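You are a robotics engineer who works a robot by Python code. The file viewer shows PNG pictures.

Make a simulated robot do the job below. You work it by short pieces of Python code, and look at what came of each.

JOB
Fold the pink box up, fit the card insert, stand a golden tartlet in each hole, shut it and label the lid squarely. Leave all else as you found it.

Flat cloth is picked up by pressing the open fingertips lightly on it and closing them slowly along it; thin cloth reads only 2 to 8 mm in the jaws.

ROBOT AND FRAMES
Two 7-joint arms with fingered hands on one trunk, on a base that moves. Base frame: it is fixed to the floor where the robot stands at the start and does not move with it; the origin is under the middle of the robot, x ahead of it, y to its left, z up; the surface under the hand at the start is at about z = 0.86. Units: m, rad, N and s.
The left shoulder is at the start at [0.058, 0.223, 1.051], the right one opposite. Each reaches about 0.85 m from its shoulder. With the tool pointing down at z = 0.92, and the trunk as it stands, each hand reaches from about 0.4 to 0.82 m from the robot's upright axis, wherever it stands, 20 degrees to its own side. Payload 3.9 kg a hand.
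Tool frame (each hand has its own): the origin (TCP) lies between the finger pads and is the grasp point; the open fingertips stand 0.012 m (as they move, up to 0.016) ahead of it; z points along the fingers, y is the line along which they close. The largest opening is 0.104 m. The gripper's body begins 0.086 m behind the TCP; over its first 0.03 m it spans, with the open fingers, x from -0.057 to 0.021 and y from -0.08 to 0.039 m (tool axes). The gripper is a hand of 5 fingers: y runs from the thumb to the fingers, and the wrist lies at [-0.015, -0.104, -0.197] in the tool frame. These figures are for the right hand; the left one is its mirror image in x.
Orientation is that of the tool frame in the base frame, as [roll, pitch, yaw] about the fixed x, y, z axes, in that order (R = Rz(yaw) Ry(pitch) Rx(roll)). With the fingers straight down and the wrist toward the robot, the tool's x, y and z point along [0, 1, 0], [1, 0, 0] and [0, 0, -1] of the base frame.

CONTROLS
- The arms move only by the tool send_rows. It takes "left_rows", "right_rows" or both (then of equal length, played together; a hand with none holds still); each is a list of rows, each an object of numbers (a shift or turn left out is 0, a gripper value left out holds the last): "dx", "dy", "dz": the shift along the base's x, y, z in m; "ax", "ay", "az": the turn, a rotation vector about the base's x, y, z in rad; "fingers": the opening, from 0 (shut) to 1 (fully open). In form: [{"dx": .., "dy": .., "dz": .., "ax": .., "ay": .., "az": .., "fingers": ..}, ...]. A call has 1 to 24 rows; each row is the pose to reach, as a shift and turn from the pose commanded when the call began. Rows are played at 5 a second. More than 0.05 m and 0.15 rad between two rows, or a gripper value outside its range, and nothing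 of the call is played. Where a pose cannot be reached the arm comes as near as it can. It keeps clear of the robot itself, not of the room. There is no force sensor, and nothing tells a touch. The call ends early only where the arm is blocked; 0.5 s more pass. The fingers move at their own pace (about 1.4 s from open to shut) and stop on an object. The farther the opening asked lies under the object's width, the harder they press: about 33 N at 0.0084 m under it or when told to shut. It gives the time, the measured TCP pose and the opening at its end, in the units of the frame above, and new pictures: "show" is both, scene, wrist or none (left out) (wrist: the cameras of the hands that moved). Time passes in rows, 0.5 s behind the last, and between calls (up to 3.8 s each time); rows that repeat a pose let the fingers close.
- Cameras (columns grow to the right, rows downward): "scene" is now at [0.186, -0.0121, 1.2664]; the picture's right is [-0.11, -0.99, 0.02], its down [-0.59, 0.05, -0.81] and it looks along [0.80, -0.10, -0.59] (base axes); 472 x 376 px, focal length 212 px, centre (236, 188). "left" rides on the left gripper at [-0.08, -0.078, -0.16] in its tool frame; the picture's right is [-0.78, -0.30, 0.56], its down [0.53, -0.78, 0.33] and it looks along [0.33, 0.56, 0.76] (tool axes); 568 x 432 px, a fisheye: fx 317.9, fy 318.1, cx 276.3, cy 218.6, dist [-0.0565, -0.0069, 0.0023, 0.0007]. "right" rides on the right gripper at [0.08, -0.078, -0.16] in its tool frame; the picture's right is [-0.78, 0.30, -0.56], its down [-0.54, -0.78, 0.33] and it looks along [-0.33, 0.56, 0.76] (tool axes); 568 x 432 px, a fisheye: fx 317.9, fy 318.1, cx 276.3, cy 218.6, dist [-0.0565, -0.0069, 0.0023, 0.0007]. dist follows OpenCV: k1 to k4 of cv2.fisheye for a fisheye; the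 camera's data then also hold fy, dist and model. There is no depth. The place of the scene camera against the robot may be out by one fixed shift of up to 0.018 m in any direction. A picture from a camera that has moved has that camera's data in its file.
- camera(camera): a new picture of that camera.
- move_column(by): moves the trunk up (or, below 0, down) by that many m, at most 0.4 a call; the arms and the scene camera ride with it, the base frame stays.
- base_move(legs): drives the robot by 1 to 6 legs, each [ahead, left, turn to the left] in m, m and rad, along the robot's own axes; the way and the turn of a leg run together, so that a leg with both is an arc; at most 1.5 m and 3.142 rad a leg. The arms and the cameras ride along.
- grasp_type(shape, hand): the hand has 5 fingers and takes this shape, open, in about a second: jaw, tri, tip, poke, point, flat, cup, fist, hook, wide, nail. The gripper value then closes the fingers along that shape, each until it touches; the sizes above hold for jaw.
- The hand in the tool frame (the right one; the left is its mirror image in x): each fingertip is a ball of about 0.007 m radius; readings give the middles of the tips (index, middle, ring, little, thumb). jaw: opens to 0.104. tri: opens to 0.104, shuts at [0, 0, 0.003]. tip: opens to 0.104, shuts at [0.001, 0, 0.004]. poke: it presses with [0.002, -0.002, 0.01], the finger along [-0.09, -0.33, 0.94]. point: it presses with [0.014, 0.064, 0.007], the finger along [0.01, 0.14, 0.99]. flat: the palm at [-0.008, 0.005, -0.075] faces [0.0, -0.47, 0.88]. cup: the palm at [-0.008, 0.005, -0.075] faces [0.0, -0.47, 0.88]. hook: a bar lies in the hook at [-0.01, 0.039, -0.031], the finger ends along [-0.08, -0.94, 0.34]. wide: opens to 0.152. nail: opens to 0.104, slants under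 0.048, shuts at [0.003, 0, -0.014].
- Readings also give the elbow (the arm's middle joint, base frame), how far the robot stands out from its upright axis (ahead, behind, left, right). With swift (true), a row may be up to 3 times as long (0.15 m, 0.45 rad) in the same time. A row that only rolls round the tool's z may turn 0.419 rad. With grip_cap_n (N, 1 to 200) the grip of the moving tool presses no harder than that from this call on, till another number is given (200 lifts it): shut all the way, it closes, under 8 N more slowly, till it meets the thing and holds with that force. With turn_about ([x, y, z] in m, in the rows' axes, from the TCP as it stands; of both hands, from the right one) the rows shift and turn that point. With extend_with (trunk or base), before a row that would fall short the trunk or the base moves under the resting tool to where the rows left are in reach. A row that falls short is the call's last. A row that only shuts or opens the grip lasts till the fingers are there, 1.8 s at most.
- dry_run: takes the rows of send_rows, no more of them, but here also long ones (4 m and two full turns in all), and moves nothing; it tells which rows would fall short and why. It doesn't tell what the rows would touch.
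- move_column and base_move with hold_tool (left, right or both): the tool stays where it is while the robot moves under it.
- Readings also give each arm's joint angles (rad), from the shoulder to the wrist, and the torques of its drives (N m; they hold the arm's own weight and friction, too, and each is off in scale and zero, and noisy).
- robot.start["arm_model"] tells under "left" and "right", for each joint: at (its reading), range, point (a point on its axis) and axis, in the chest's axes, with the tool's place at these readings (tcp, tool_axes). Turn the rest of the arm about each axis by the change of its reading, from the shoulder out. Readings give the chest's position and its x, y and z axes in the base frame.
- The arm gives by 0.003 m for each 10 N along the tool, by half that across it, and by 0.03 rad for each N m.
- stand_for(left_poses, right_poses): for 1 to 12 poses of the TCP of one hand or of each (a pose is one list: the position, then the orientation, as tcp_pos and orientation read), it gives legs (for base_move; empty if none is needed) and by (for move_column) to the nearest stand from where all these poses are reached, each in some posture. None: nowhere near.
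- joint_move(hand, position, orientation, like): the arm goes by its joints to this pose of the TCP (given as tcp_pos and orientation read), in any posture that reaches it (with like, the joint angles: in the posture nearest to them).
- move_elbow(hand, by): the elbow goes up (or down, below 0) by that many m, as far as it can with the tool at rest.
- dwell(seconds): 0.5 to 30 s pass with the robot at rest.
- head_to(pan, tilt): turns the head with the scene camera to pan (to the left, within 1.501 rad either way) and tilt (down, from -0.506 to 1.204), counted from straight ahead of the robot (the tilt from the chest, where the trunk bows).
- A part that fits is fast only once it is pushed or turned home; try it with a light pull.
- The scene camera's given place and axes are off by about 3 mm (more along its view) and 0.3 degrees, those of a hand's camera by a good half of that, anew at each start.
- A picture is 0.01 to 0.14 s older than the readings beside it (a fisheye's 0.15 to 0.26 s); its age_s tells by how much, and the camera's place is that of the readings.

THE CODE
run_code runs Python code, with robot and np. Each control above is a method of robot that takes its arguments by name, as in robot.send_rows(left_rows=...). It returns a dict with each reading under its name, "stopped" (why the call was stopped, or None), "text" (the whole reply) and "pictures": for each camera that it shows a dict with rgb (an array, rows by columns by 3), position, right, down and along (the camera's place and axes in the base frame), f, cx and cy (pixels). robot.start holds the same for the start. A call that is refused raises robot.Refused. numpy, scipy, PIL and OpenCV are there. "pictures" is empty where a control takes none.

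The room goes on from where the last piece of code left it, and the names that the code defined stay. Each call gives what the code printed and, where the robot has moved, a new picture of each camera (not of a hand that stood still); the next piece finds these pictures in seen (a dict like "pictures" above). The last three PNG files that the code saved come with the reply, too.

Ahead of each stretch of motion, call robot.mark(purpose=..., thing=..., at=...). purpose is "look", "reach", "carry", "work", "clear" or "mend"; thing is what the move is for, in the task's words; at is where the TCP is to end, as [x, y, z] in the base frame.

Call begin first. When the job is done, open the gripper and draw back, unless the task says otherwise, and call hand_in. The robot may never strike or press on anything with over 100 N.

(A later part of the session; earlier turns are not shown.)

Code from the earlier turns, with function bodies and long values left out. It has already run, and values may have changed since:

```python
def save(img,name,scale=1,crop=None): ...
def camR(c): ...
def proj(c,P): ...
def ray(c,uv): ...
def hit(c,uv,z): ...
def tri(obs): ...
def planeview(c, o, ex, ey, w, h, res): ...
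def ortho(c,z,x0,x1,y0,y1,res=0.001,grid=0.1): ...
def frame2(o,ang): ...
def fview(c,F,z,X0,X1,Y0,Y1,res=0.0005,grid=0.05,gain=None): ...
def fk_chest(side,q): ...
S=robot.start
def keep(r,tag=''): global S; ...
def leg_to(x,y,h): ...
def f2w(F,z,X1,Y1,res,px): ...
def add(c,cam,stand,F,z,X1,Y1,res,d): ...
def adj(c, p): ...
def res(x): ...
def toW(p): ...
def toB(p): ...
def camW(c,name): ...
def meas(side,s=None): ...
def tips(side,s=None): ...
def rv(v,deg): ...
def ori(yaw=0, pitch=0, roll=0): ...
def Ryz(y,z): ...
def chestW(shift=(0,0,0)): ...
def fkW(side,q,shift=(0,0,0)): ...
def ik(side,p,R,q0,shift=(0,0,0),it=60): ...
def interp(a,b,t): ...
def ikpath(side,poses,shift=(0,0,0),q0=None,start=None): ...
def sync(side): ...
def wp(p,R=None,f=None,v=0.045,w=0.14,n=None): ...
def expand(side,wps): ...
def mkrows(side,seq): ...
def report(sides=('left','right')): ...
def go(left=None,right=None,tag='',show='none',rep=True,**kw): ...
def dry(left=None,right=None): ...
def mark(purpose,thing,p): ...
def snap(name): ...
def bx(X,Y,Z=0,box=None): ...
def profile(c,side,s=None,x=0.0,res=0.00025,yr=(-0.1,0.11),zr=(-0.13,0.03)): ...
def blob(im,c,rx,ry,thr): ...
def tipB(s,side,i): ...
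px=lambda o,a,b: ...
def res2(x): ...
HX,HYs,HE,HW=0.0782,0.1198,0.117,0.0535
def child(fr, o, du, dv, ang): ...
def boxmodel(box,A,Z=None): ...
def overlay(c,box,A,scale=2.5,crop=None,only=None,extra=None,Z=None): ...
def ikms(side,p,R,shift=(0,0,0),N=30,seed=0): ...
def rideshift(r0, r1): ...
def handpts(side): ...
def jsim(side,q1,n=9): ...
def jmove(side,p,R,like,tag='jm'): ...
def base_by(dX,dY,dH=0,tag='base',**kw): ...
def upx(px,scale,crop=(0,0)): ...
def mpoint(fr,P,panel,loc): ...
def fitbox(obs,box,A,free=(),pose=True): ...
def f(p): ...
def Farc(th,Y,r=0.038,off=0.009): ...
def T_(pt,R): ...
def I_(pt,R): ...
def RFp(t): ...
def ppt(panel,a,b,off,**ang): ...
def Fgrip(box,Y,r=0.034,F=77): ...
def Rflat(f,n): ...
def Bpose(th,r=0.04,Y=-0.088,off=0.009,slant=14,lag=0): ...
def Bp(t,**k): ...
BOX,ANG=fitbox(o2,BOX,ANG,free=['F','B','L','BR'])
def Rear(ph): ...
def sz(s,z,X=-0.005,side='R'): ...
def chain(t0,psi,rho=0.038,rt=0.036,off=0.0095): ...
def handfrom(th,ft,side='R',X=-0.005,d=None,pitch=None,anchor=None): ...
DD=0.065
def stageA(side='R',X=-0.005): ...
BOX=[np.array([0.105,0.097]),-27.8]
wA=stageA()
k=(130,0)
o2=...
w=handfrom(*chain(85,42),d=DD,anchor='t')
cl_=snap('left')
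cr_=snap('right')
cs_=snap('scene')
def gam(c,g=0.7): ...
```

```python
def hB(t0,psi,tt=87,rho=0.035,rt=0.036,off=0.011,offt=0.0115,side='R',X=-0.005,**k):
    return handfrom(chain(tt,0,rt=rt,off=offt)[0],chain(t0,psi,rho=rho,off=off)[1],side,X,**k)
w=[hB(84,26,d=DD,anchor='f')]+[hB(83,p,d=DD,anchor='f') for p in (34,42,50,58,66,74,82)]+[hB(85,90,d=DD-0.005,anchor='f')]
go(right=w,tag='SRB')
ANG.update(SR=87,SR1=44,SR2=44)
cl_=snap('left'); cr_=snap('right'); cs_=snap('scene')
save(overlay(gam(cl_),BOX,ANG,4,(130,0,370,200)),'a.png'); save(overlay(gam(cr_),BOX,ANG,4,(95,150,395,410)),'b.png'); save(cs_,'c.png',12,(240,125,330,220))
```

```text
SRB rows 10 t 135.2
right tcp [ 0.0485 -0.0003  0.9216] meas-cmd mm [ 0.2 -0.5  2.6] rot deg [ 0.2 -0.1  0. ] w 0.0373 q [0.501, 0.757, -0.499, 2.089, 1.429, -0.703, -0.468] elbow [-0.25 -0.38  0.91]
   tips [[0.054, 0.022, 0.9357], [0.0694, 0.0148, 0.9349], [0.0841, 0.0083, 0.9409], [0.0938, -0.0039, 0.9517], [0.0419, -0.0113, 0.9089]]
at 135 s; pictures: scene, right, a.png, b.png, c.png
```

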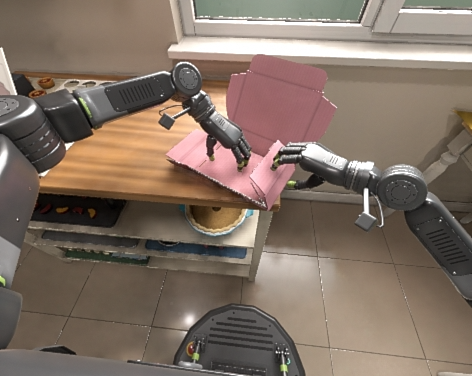

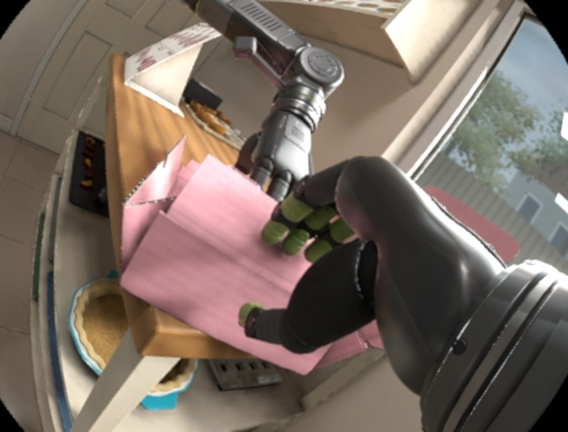

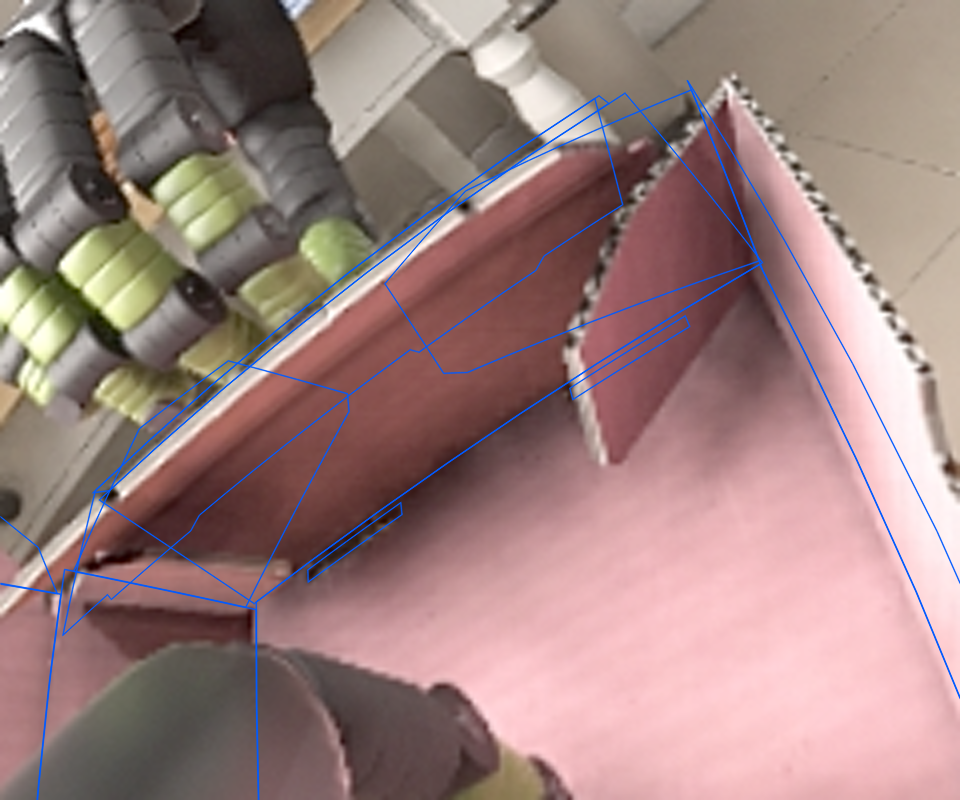

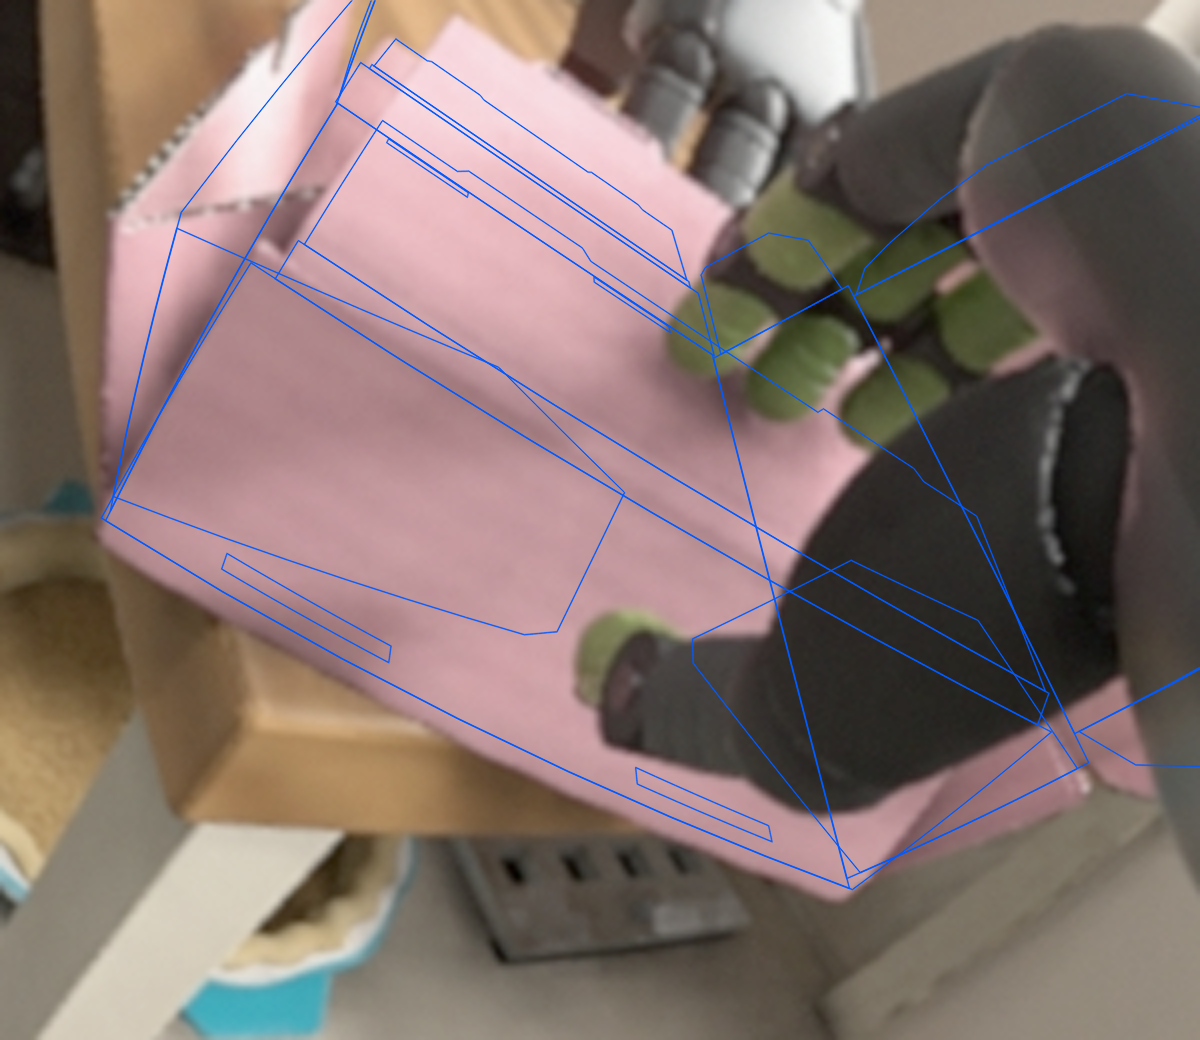

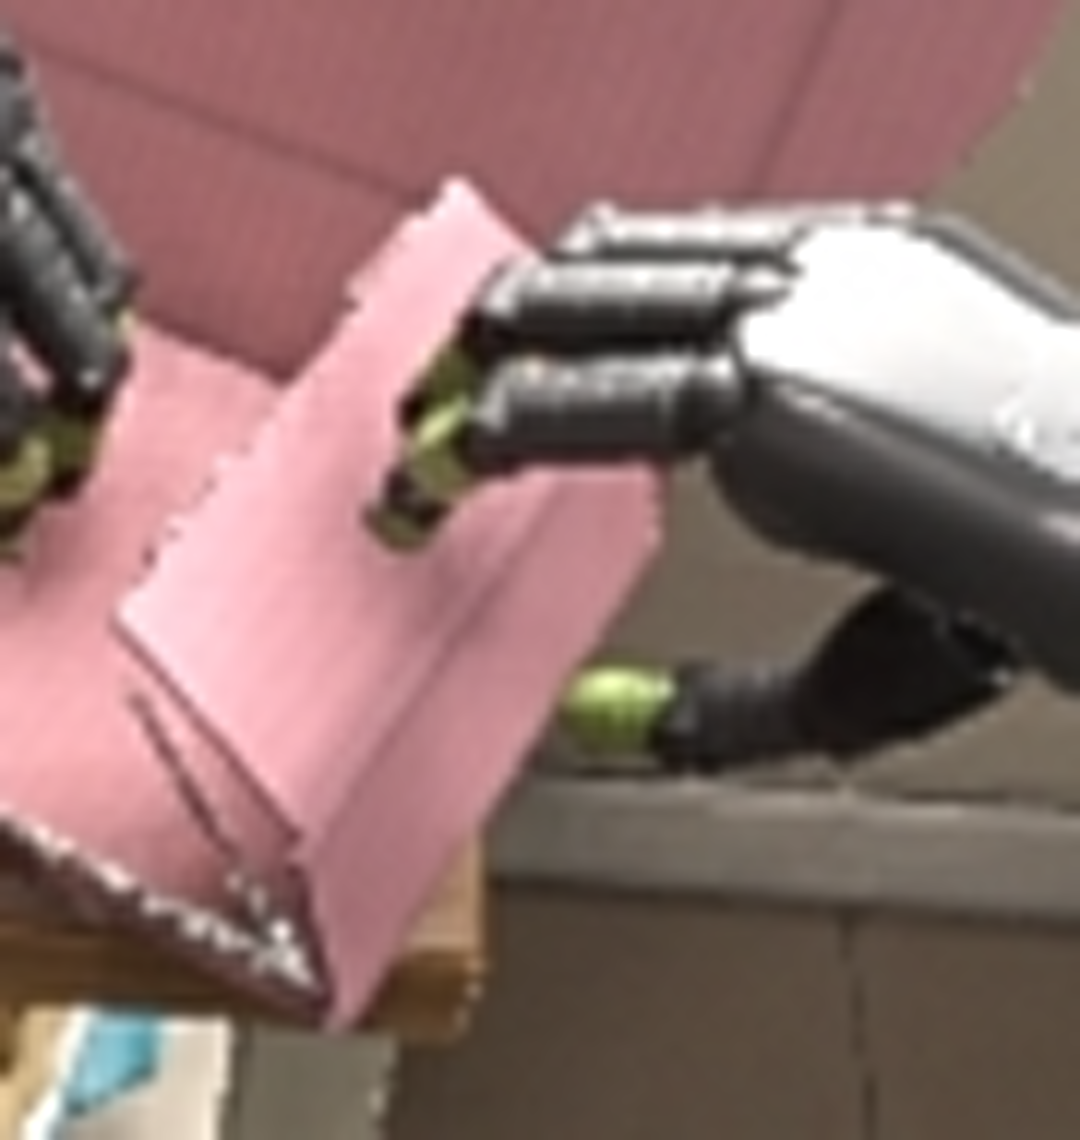

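```python
print(S['right_fingertips'])
def hF(s,z,pitch,d,side='R',X=-0.005,dz=-0.0015): return handfrom(np.array([0,0.]),np.array([s,z+dz]),side,X,d=d,pitch=pitch,anchor='f')
def szof(p,side='R'):
    q=(np.array(p)-bx(0,0,0))@rv([0,0,1],BOX[1]); sg=-1 if side=='R' else 1
    return np.stack([q[...,0],HYs-sg*q[...,1],q[...,2]],-1)
mark('mend','right side wall of the pink box',hF(0.04,0.066,35,0.072)['p'])
w=[hF(0.036,0.080,36,0.072),hF(0.044,0.0835,35,0.072),hF(0.0515,0.0847,35,0.072),hF(0.0525,0.080,35,0.072),hF(0.052,0.076,35,0.072),hF(0.0485,0.073,35,0.072),hF(0.0445,0.0705,35,0.072),hF(0.0415,0.067,35,0.072)]
go(right=w,tag='SRB2'); print(szof(tips('right')),S['right_fingertips'])
ANG.update(SR=87,SR1=48,SR2=48)
cl_=snap('left'); cr_=snap('right'); cs_=snap('scene')
save(overlay(gam(cl_),BOX,ANG,4,(130,0,370,200)),'a.png'); save(overlay(gam(cr_),BOX,ANG,4,(95,150,395,410)),'b.png'); save(cs_,'c.png',12,(240,125,330,220))
```

```text
[[0.0055, 0.0262, 0.0031], [-0.0115, 0.0264, 0.0043], [-0.0275, 0.031, 0.0003], [-0.0418, 0.0329, -0.012], [0.0007, -0.0179, 0.0018]]
SRB2 rows 8 t 137.6
right tcp [0.0492 0.0031 0.9122] meas-cmd mm [-0.2  0.9  3.3] rot deg [ 0.5 -0.5 -0.1] w 0.0597 q [0.538, 0.749, -0.536, 2.084, 1.36, -0.749, -0.403] elbow [-0.24 -0.37  0.91]
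   tips [[0.0586, 0.0336, 0.9298], [0.0749, 0.0276, 0.931], [0.0871, 0.0173, 0.9334], [0.0973, 0.0039, 0.9441], [0.036, -0.0219, 0.8883]]
[[-0.0115  0.0421  0.0686]
 [ 0.0057  0.0444  0.0698]
 [ 0.0214  0.0409  0.0722]
 [ 0.0366  0.0339  0.0829]
 [-0.0056 -0.0175  0.0271]] [[0.0059, 0.0357, 0.004], [-0.0113, 0.0383, 0.0044], [-0.027, 0.0369, 0.0005], [-0.0423, 0.0374, -0.0122], [0.0001, -0.0369, 0.0029]]
at 138 s; pictures: scene, right, a.png, b.png, c.png
```

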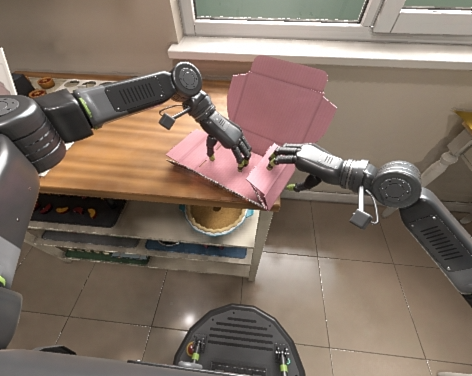

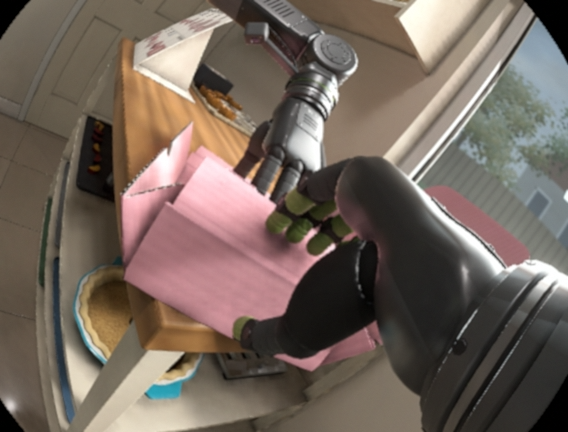

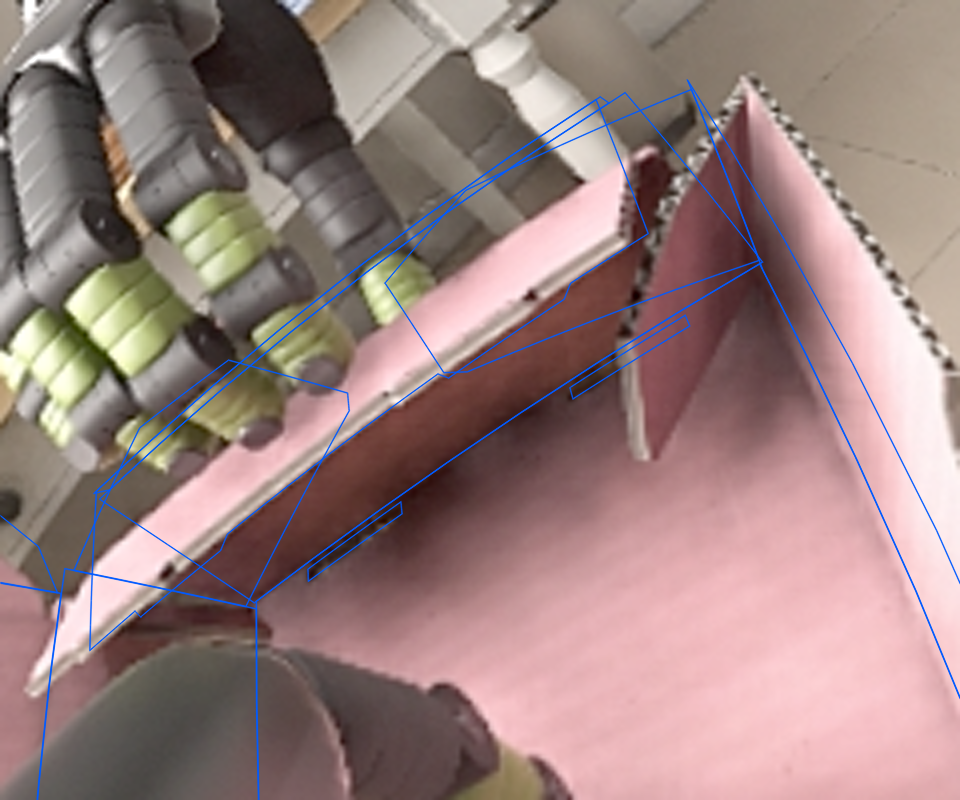

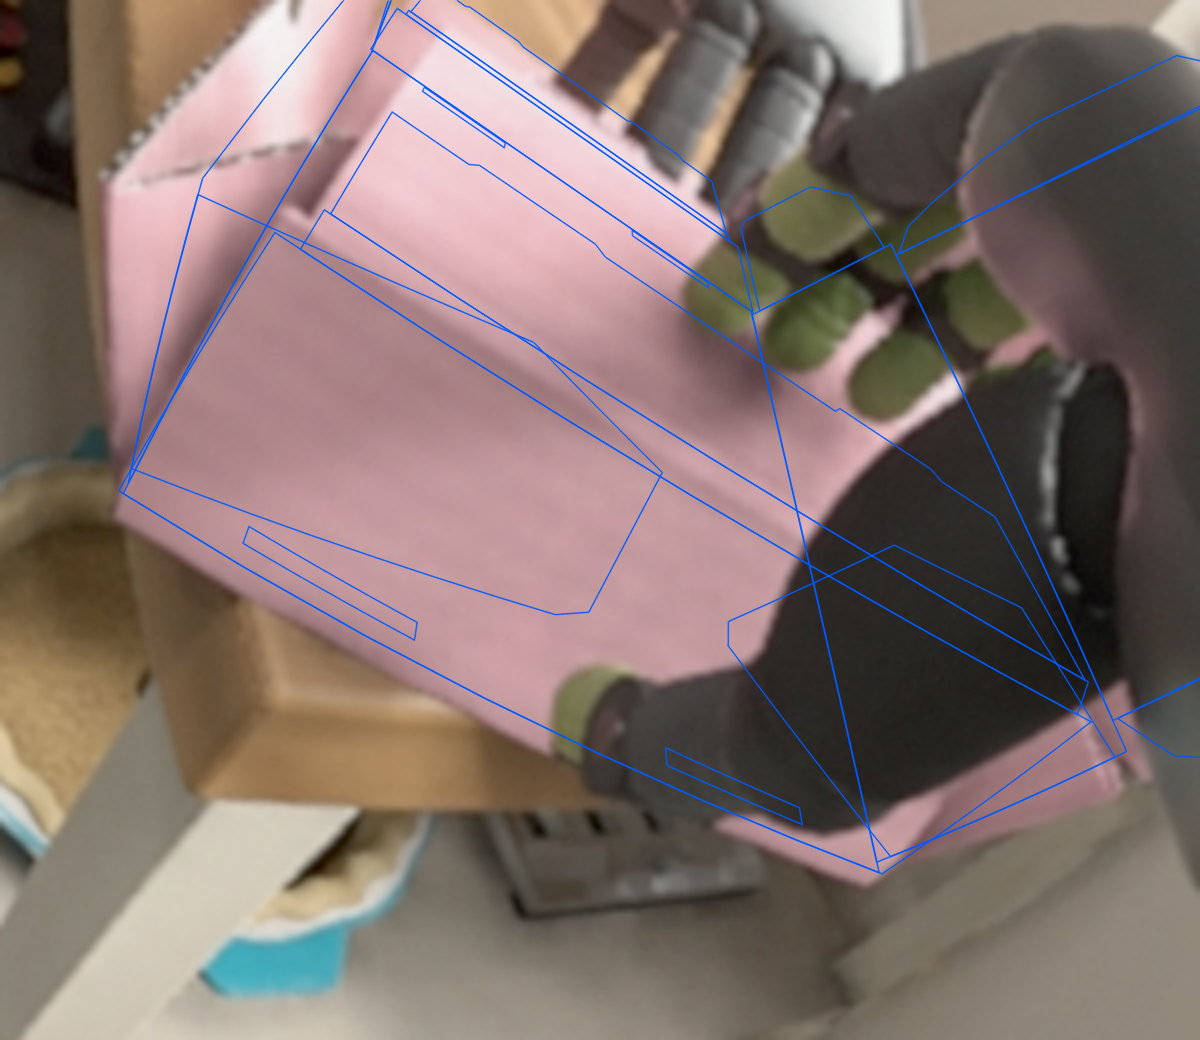

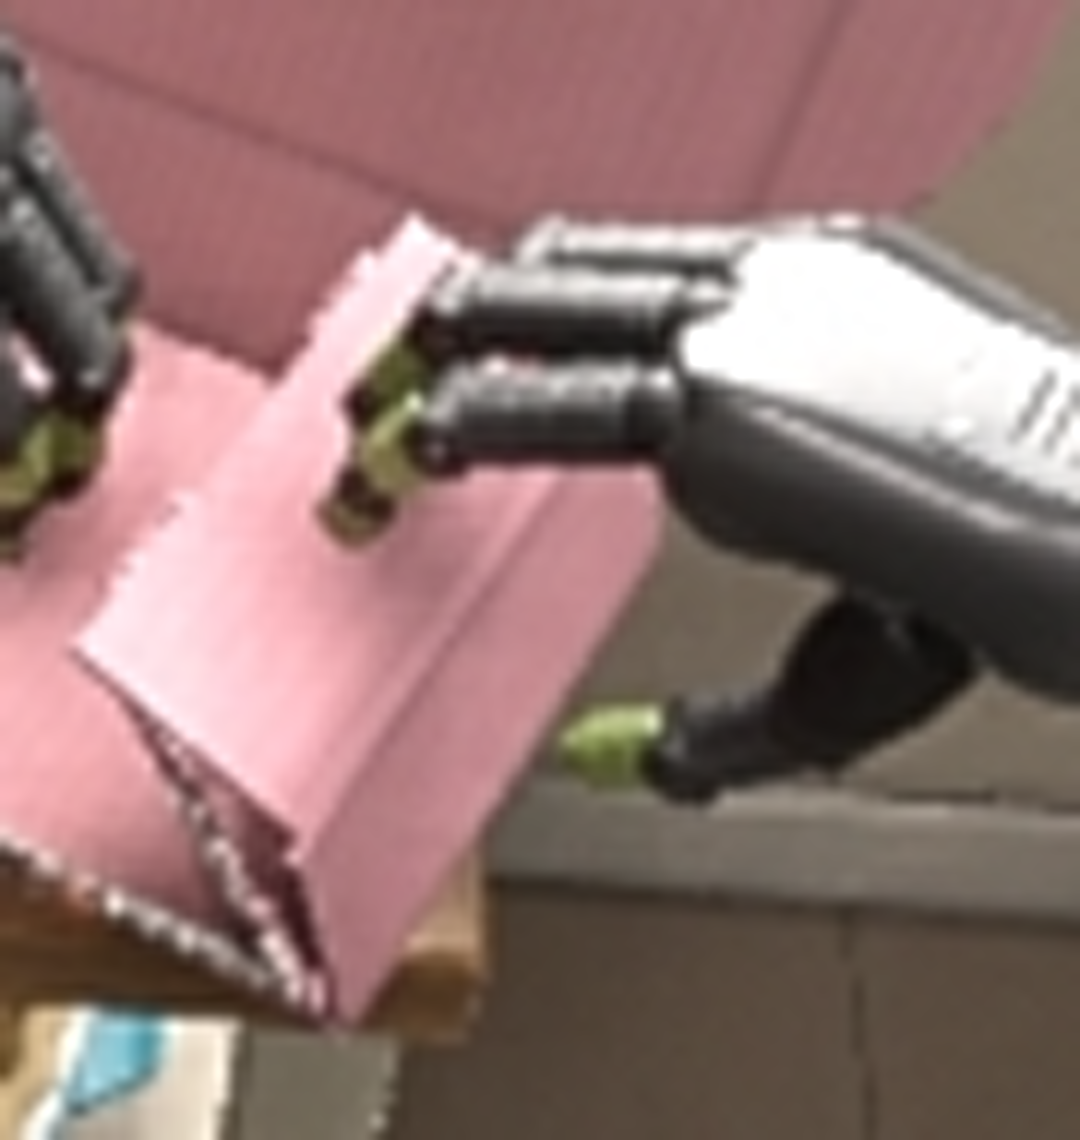

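```python
mark('mend','right side wall of the pink box',sz(-0.08,0.13))
w=[hF(0.042,0.078,37,0.072),hF(0.036,0.09,44,0.072),hF(0.022,0.098,52,0.072),hF(0.004,0.10,60,0.072),hF(-0.015,0.10,68,0.072),hF(-0.035,0.105,76,0.072),hF(-0.06,0.125,84,0.072),hF(-0.075,0.165,90,0.072)]
go(right=w,tag='SRrel')
ANG.update(SR=60,SR1=16,SR2=16,FR=80,BR=76)
cl_=snap('left'); cr_=snap('right'); cs_=snap('scene')
save(overlay(gam(cl_),BOX,ANG,4,(130,0,370,200)),'a.png'); save(overlay(gam(cr_),BOX,ANG,2),'b.png'); save(overlay(cs_,BOX,ANG,12,(240,125,330,220)),'c.png')
```

```text
SRrel rows 8 t 139.8
right tcp [ 0.0072 -0.0785  0.9893] meas-cmd mm [-0.9 -2.5  0.6] rot deg [ 0. -0. -0.] w 0.0579 q [0.023, 0.298, 0.108, 1.934, 2.463, -0.991, -1.595] elbow [-0.36 -0.25  0.81]
   tips [[0.0039, -0.0723, 1.025], [0.0193, -0.0805, 1.0249], [0.0313, -0.0907, 1.0262], [0.0389, -0.1091, 1.0267], [0.0085, -0.0759, 0.9524]]
at 140 s; pictures: scene, right, a.png, b.png, c.png
```

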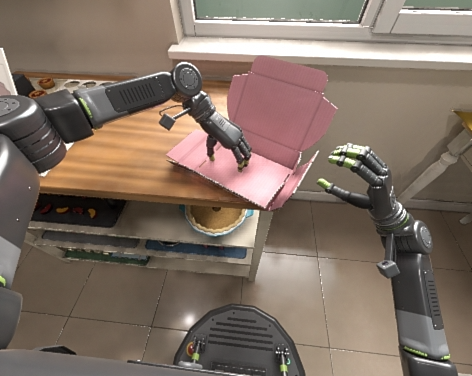

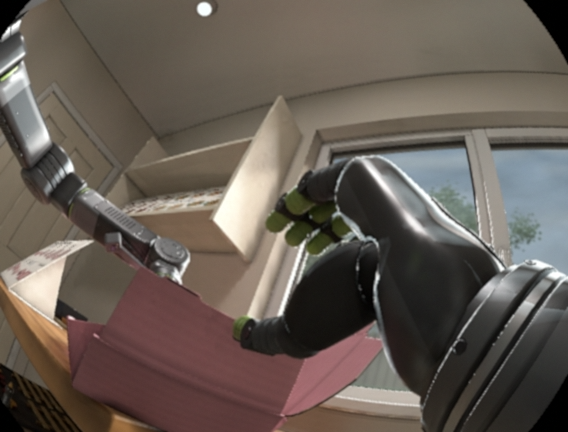

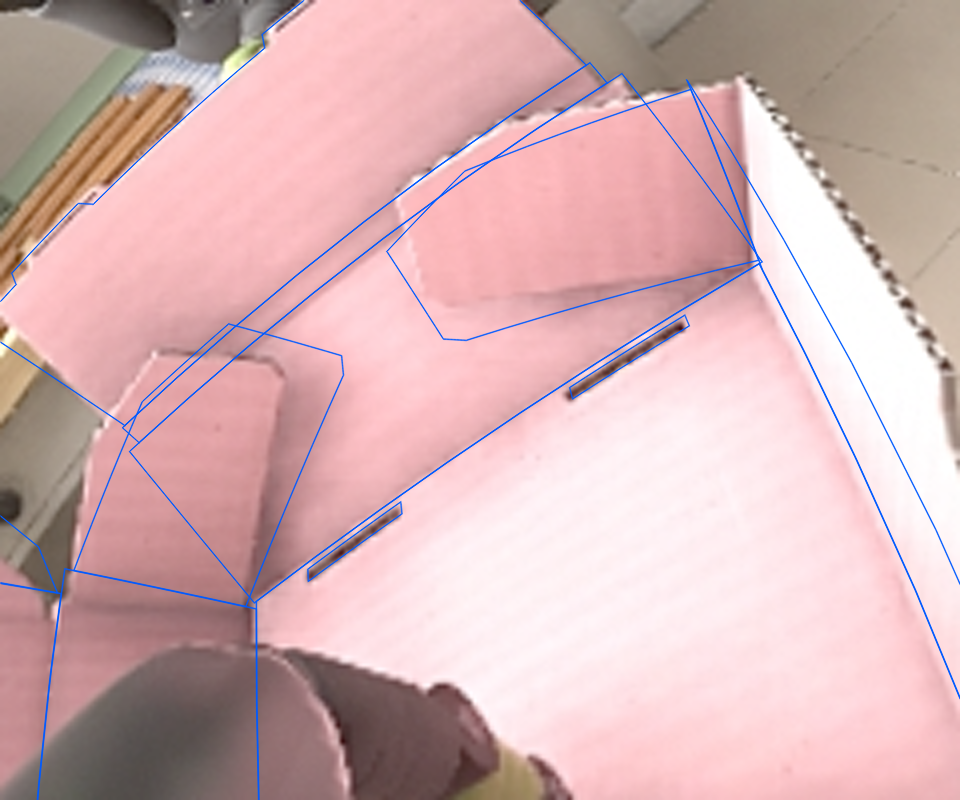

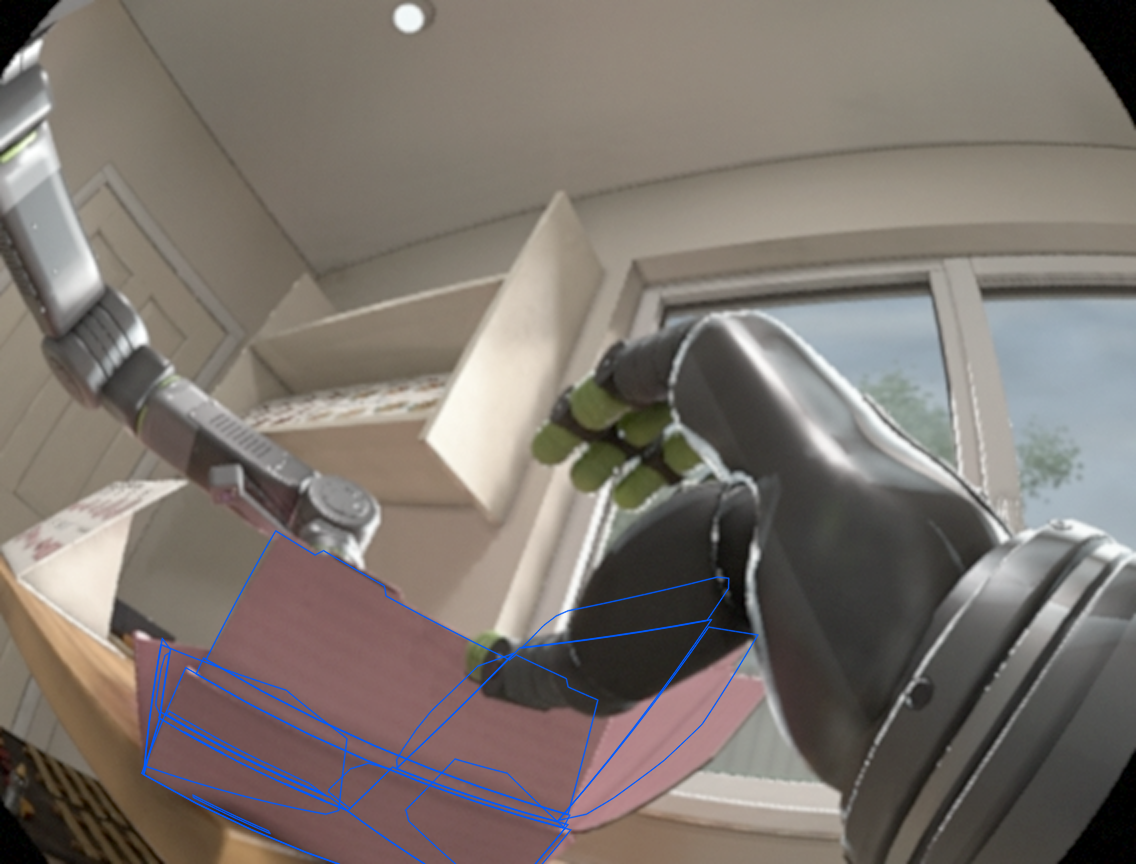

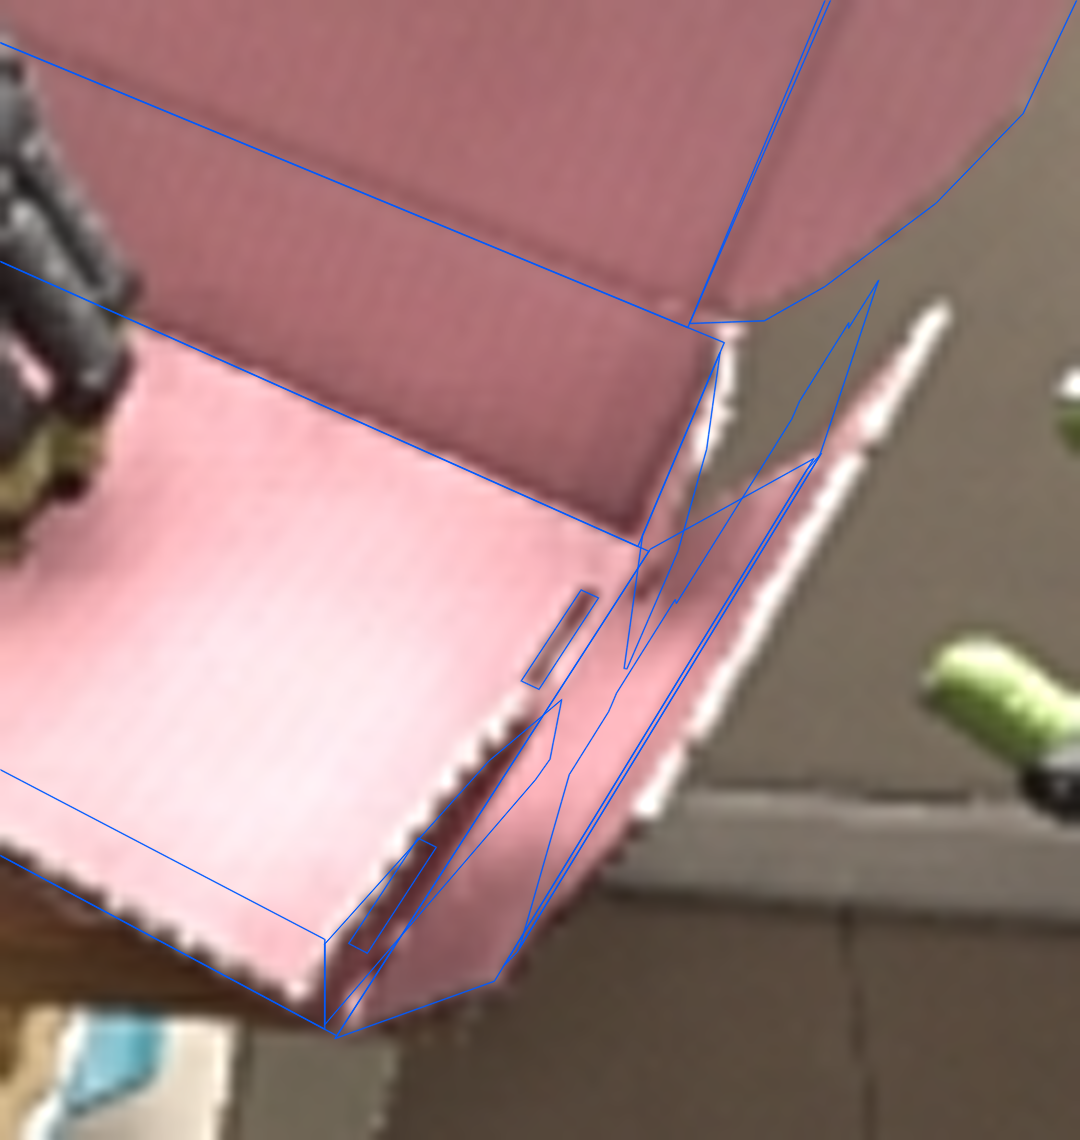

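```python
k=(130,0); k2=(240,125)
o2=[(cl_,'FR',2,upx((440,303),4,k)),(cl_,'FR',3,upx((398,195),4,k)),(cl_,'F',1,upx((742,80),4,k)),(cl_,'BR',2,upx((278,365),4,k)),(cl_,'BR',3,upx((157,352),4,k)),(cl_,'B',1,upx((48,612),4,k)),(cl_,'SR2',-2,upx((0,312),4,k)),(cr_,'SR',1,upx((186,668),2)),(cr_,'SR2',1,upx((278,528),2)),(cs_,'SR2',-2,upx((940,315),12,k2)),(cs_,'F',1,upx((300,990),12,k2)),(cs_,'B',1,upx((738,328),12,k2))]
_,ANG=fitbox(o2,BOX,dict(ANG,SR1=12),free=['F','B','FR','BR','SR','SR2'],pose=False)
P,fr=boxmodel(BOX,ANG); print(szof(P['SR2'][[1,-2]]),szof(P['FR']),szof(P['BR']),sep='\n')
def rod(s,z,pitch,side='R',X=0.0,d=0.072):
    R=ori(BOX[1]+(90 if side=='R' else -90),pitch)
    return wp(sz(s,z,X,side)-R@np.array([0,-d/2-0.009,-0.028]),R,float((d-0.0135)/0.105))
e=szof(P['SR2'][[1,-2]]).mean(0)[1:]
w=[rod(e[0]-0.04,e[1]+0.012,98),rod(e[0],e[1]+0.012,100),rod(e[0],e[1],100)]
w+=[rod(s,z,p) for s,z,p in((-0.036,0.097,100),(-0.033,0.09,99),(-0.030,0.082,98),(-0.028,0.073,97))]
dry(right=[w[0],w[-1],rod(-0.008,0.028,95)])
mark('work','right side wall of the pink box',rod(-0.008,0.03,95)['p'])
go(right=w,tag='SRrod'); print(szof(tips('right')))
A=dict(ANG,SR=24,SR1=44,SR2=44)
cl_=snap('left'); cr_=snap('right'); cs_=snap('scene')
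save(overlay(gam(cl_),BOX,A,4,(130,0,370,200)),'a.png'); save(overlay(gam(cr_),BOX,A,2),'b.png'); save(overlay(cs_,BOX,A,9,(240,125,370,240)),'c.png')
```

```text
fit [array([0.105, 0.097]), -27.8] {'F': 63.8, 'B': 54.5, 'FR': 84.0, 'BR': 82.9, 'SR': 57.8, 'SR2': 11.0} res [4.1 1.8 3.4 0.5 0.6 4.4 2.9 1.4 0.5 0.5 0.5 0.6]
[[-0.072  -0.0393  0.1037]
 [ 0.072  -0.0393  0.1037]]
[[-0.0795  0.0028  0.0037]
 [-0.0173 -0.0045  0.0349]
 [-0.0142 -0.005   0.0392]
 [-0.027  -0.005   0.0652]
 [-0.0548 -0.0024  0.066 ]
 [-0.1007  0.0028  0.0468]]
[[ 0.0799  0.0028  0.0034]
 [ 0.0237 -0.0059  0.0441]
 [ 0.0213 -0.0064  0.0489]
 [ 0.0381 -0.0064  0.0725]
 [ 0.0656 -0.0034  0.0689]
 [ 0.1078  0.0028  0.0425]]
every row is in reach
right fingertips at the last pose, as now bent (base frame): [[0.401, -0.268, 0.973], [0.406, -0.284, 0.974], [0.408, -0.3, 0.974], [0.401, -0.318, 0.974], [0.408, -0.272, 0.901]]
SRrod rows 7 t 141.7
right tcp [ 0.0475 -0.0118  0.9833] meas-cmd mm [1.  2.2 1. ] rot deg [-0.3 -0.3  0.2] w 0.0589 q [0.157, 0.115, -0.024, 1.752, 2.44, -1.025, -1.759] elbow [-0.32 -0.19  0.8 ]
   tips [[0.0419, -0.0092, 1.0192], [0.0573, -0.0174, 1.0192], [0.0693, -0.0277, 1.0202], [0.077, -0.046, 1.0193], [0.0513, -0.0049, 0.9449]]
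[[-0.0063 -0.0036  0.158 ]
 [ 0.0112 -0.0036  0.158 ]
 [ 0.0266 -0.0071  0.159 ]
 [ 0.042  -0.0197  0.1581]
 [-0.      0.0047  0.0837]]
at 142 s; pictures: scene, right, a.png, b.png, c.png
```

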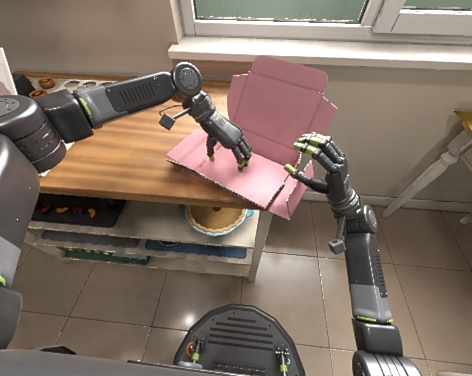

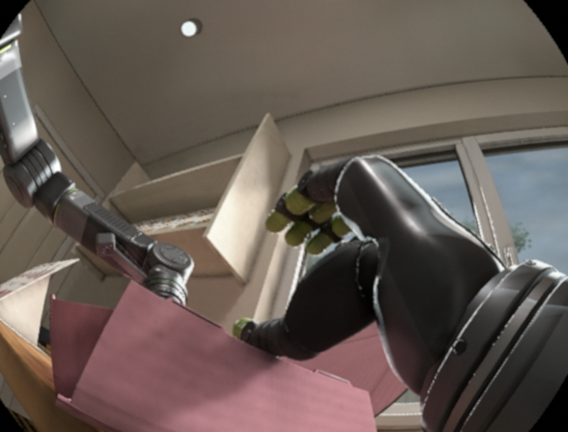

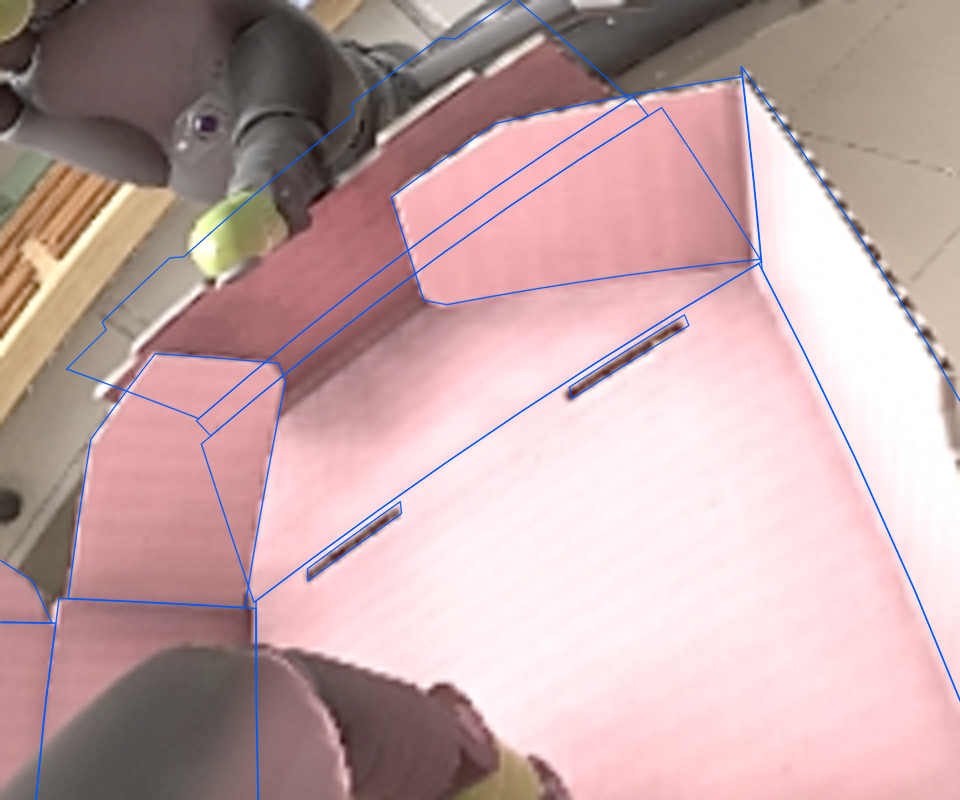

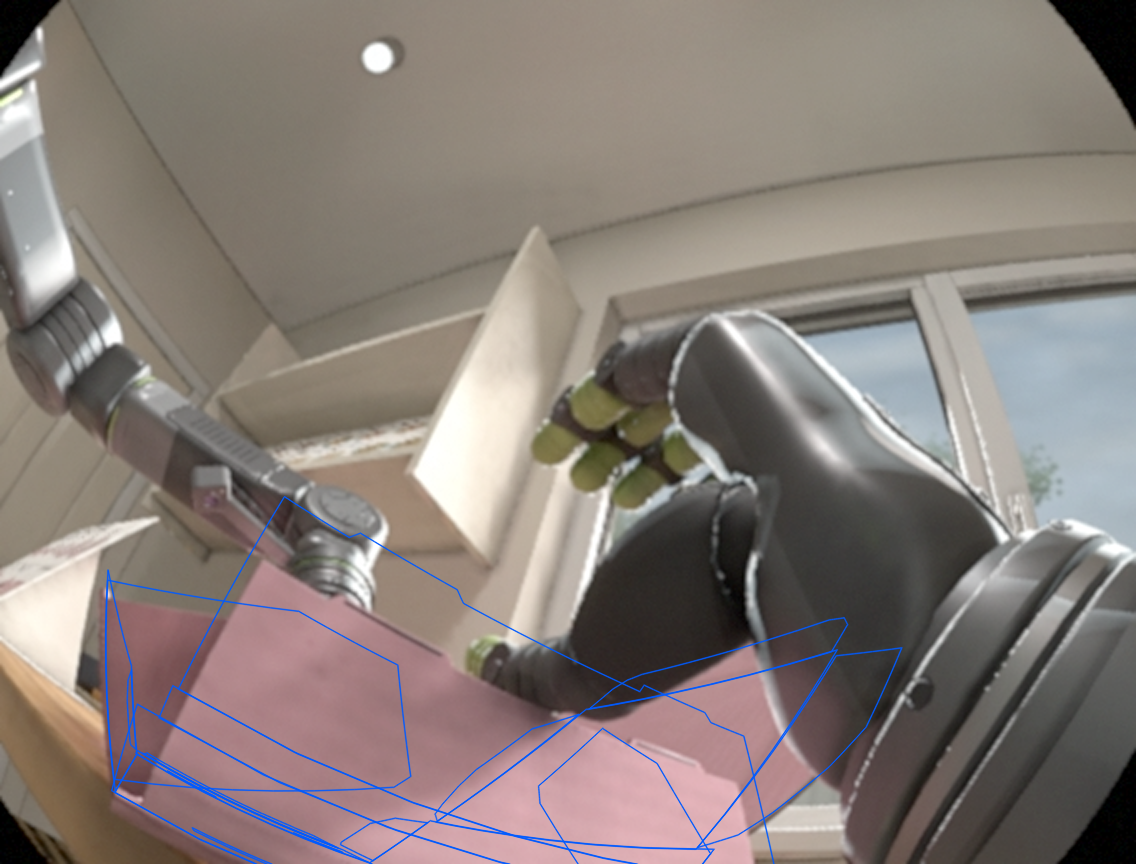

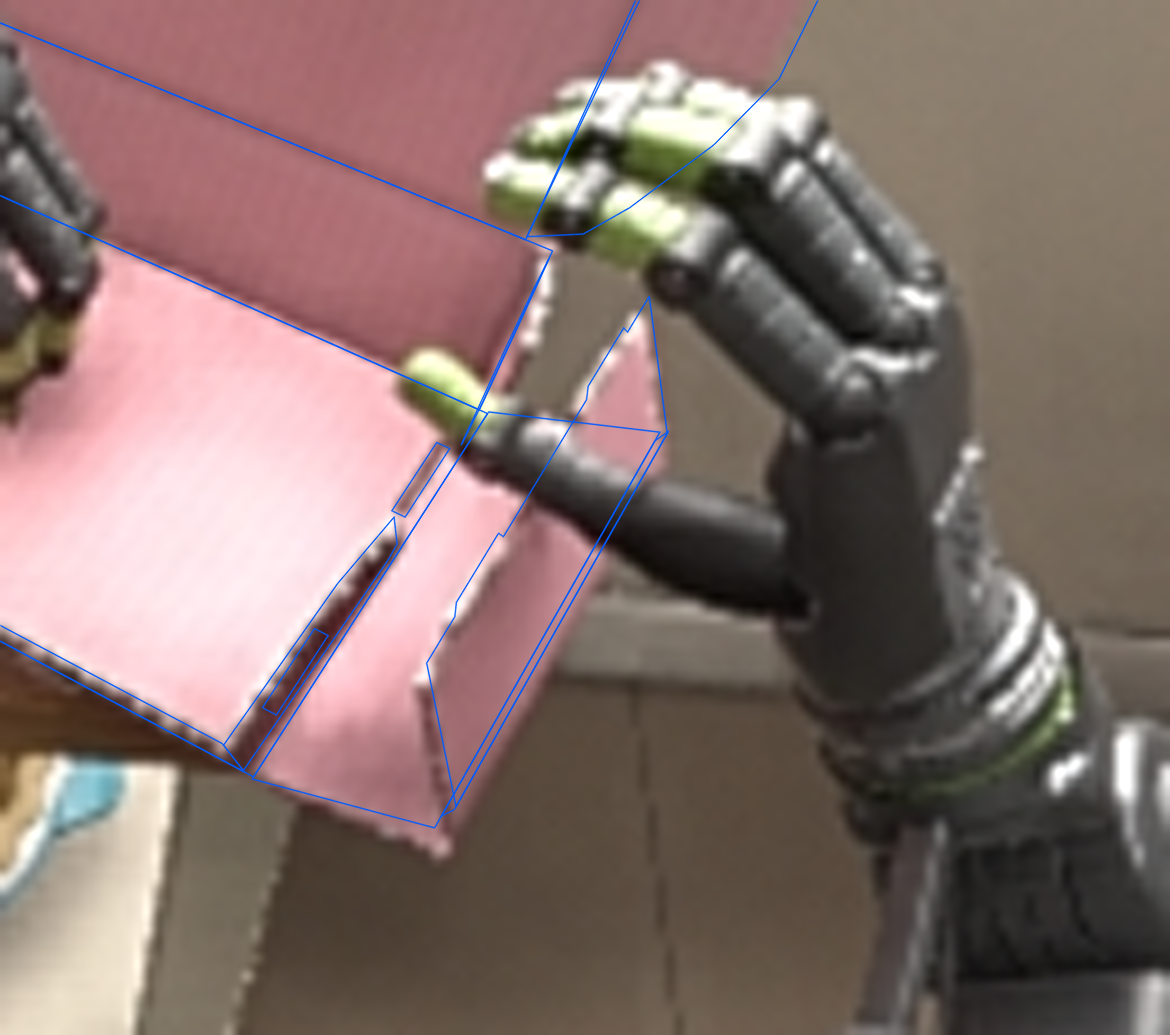

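```python
w=[rod(s,z,p) for s,z,p in((-0.026,0.063,96),(-0.022,0.053,95),(-0.017,0.044,94),(-0.012,0.036,93),(-0.009,0.029,92),(-0.008,0.025,91))]
go(right=w,tag='SRrod2'); print(szof(tips('right')))
A=dict(ANG,SR=3,SR1=76,SR2=76)
cl_=snap('left'); cr_=snap('right'); cs_=snap('scene')
save(overlay(gam(cl_),BOX,A,4,(130,0,370,200)),'a.png'); save(overlay(gam(cr_),BOX,A,2),'b.png'); save(overlay(cs_,BOX,A,9,(240,125,370,240)),'c.png')
```

```text
SRrod2 rows 6 t 143.5
right tcp [0.0583 0.0082 0.9338] meas-cmd mm [0.2 0.2 2.1] rot deg [ 0.1 -0.1  0.4] w 0.0581 q [0.161, 0.106, -0.059, 1.653, 2.367, -1.051, -1.801] elbow [-0.32 -0.19  0.8 ]
   tips [[0.0545, 0.0139, 0.9696], [0.07, 0.0057, 0.9695], [0.0821, -0.0044, 0.9707], [0.0898, -0.0227, 0.971], [0.0596, 0.0116, 0.8958]]
[[-0.0059  0.0227  0.1084]
 [ 0.0116  0.0227  0.1083]
 [ 0.027   0.0194  0.1095]
 [ 0.0424  0.0068  0.1098]
 [-0.0003  0.0231  0.0346]]
at 144 s; pictures: scene, right, a.png, b.png, c.png
```

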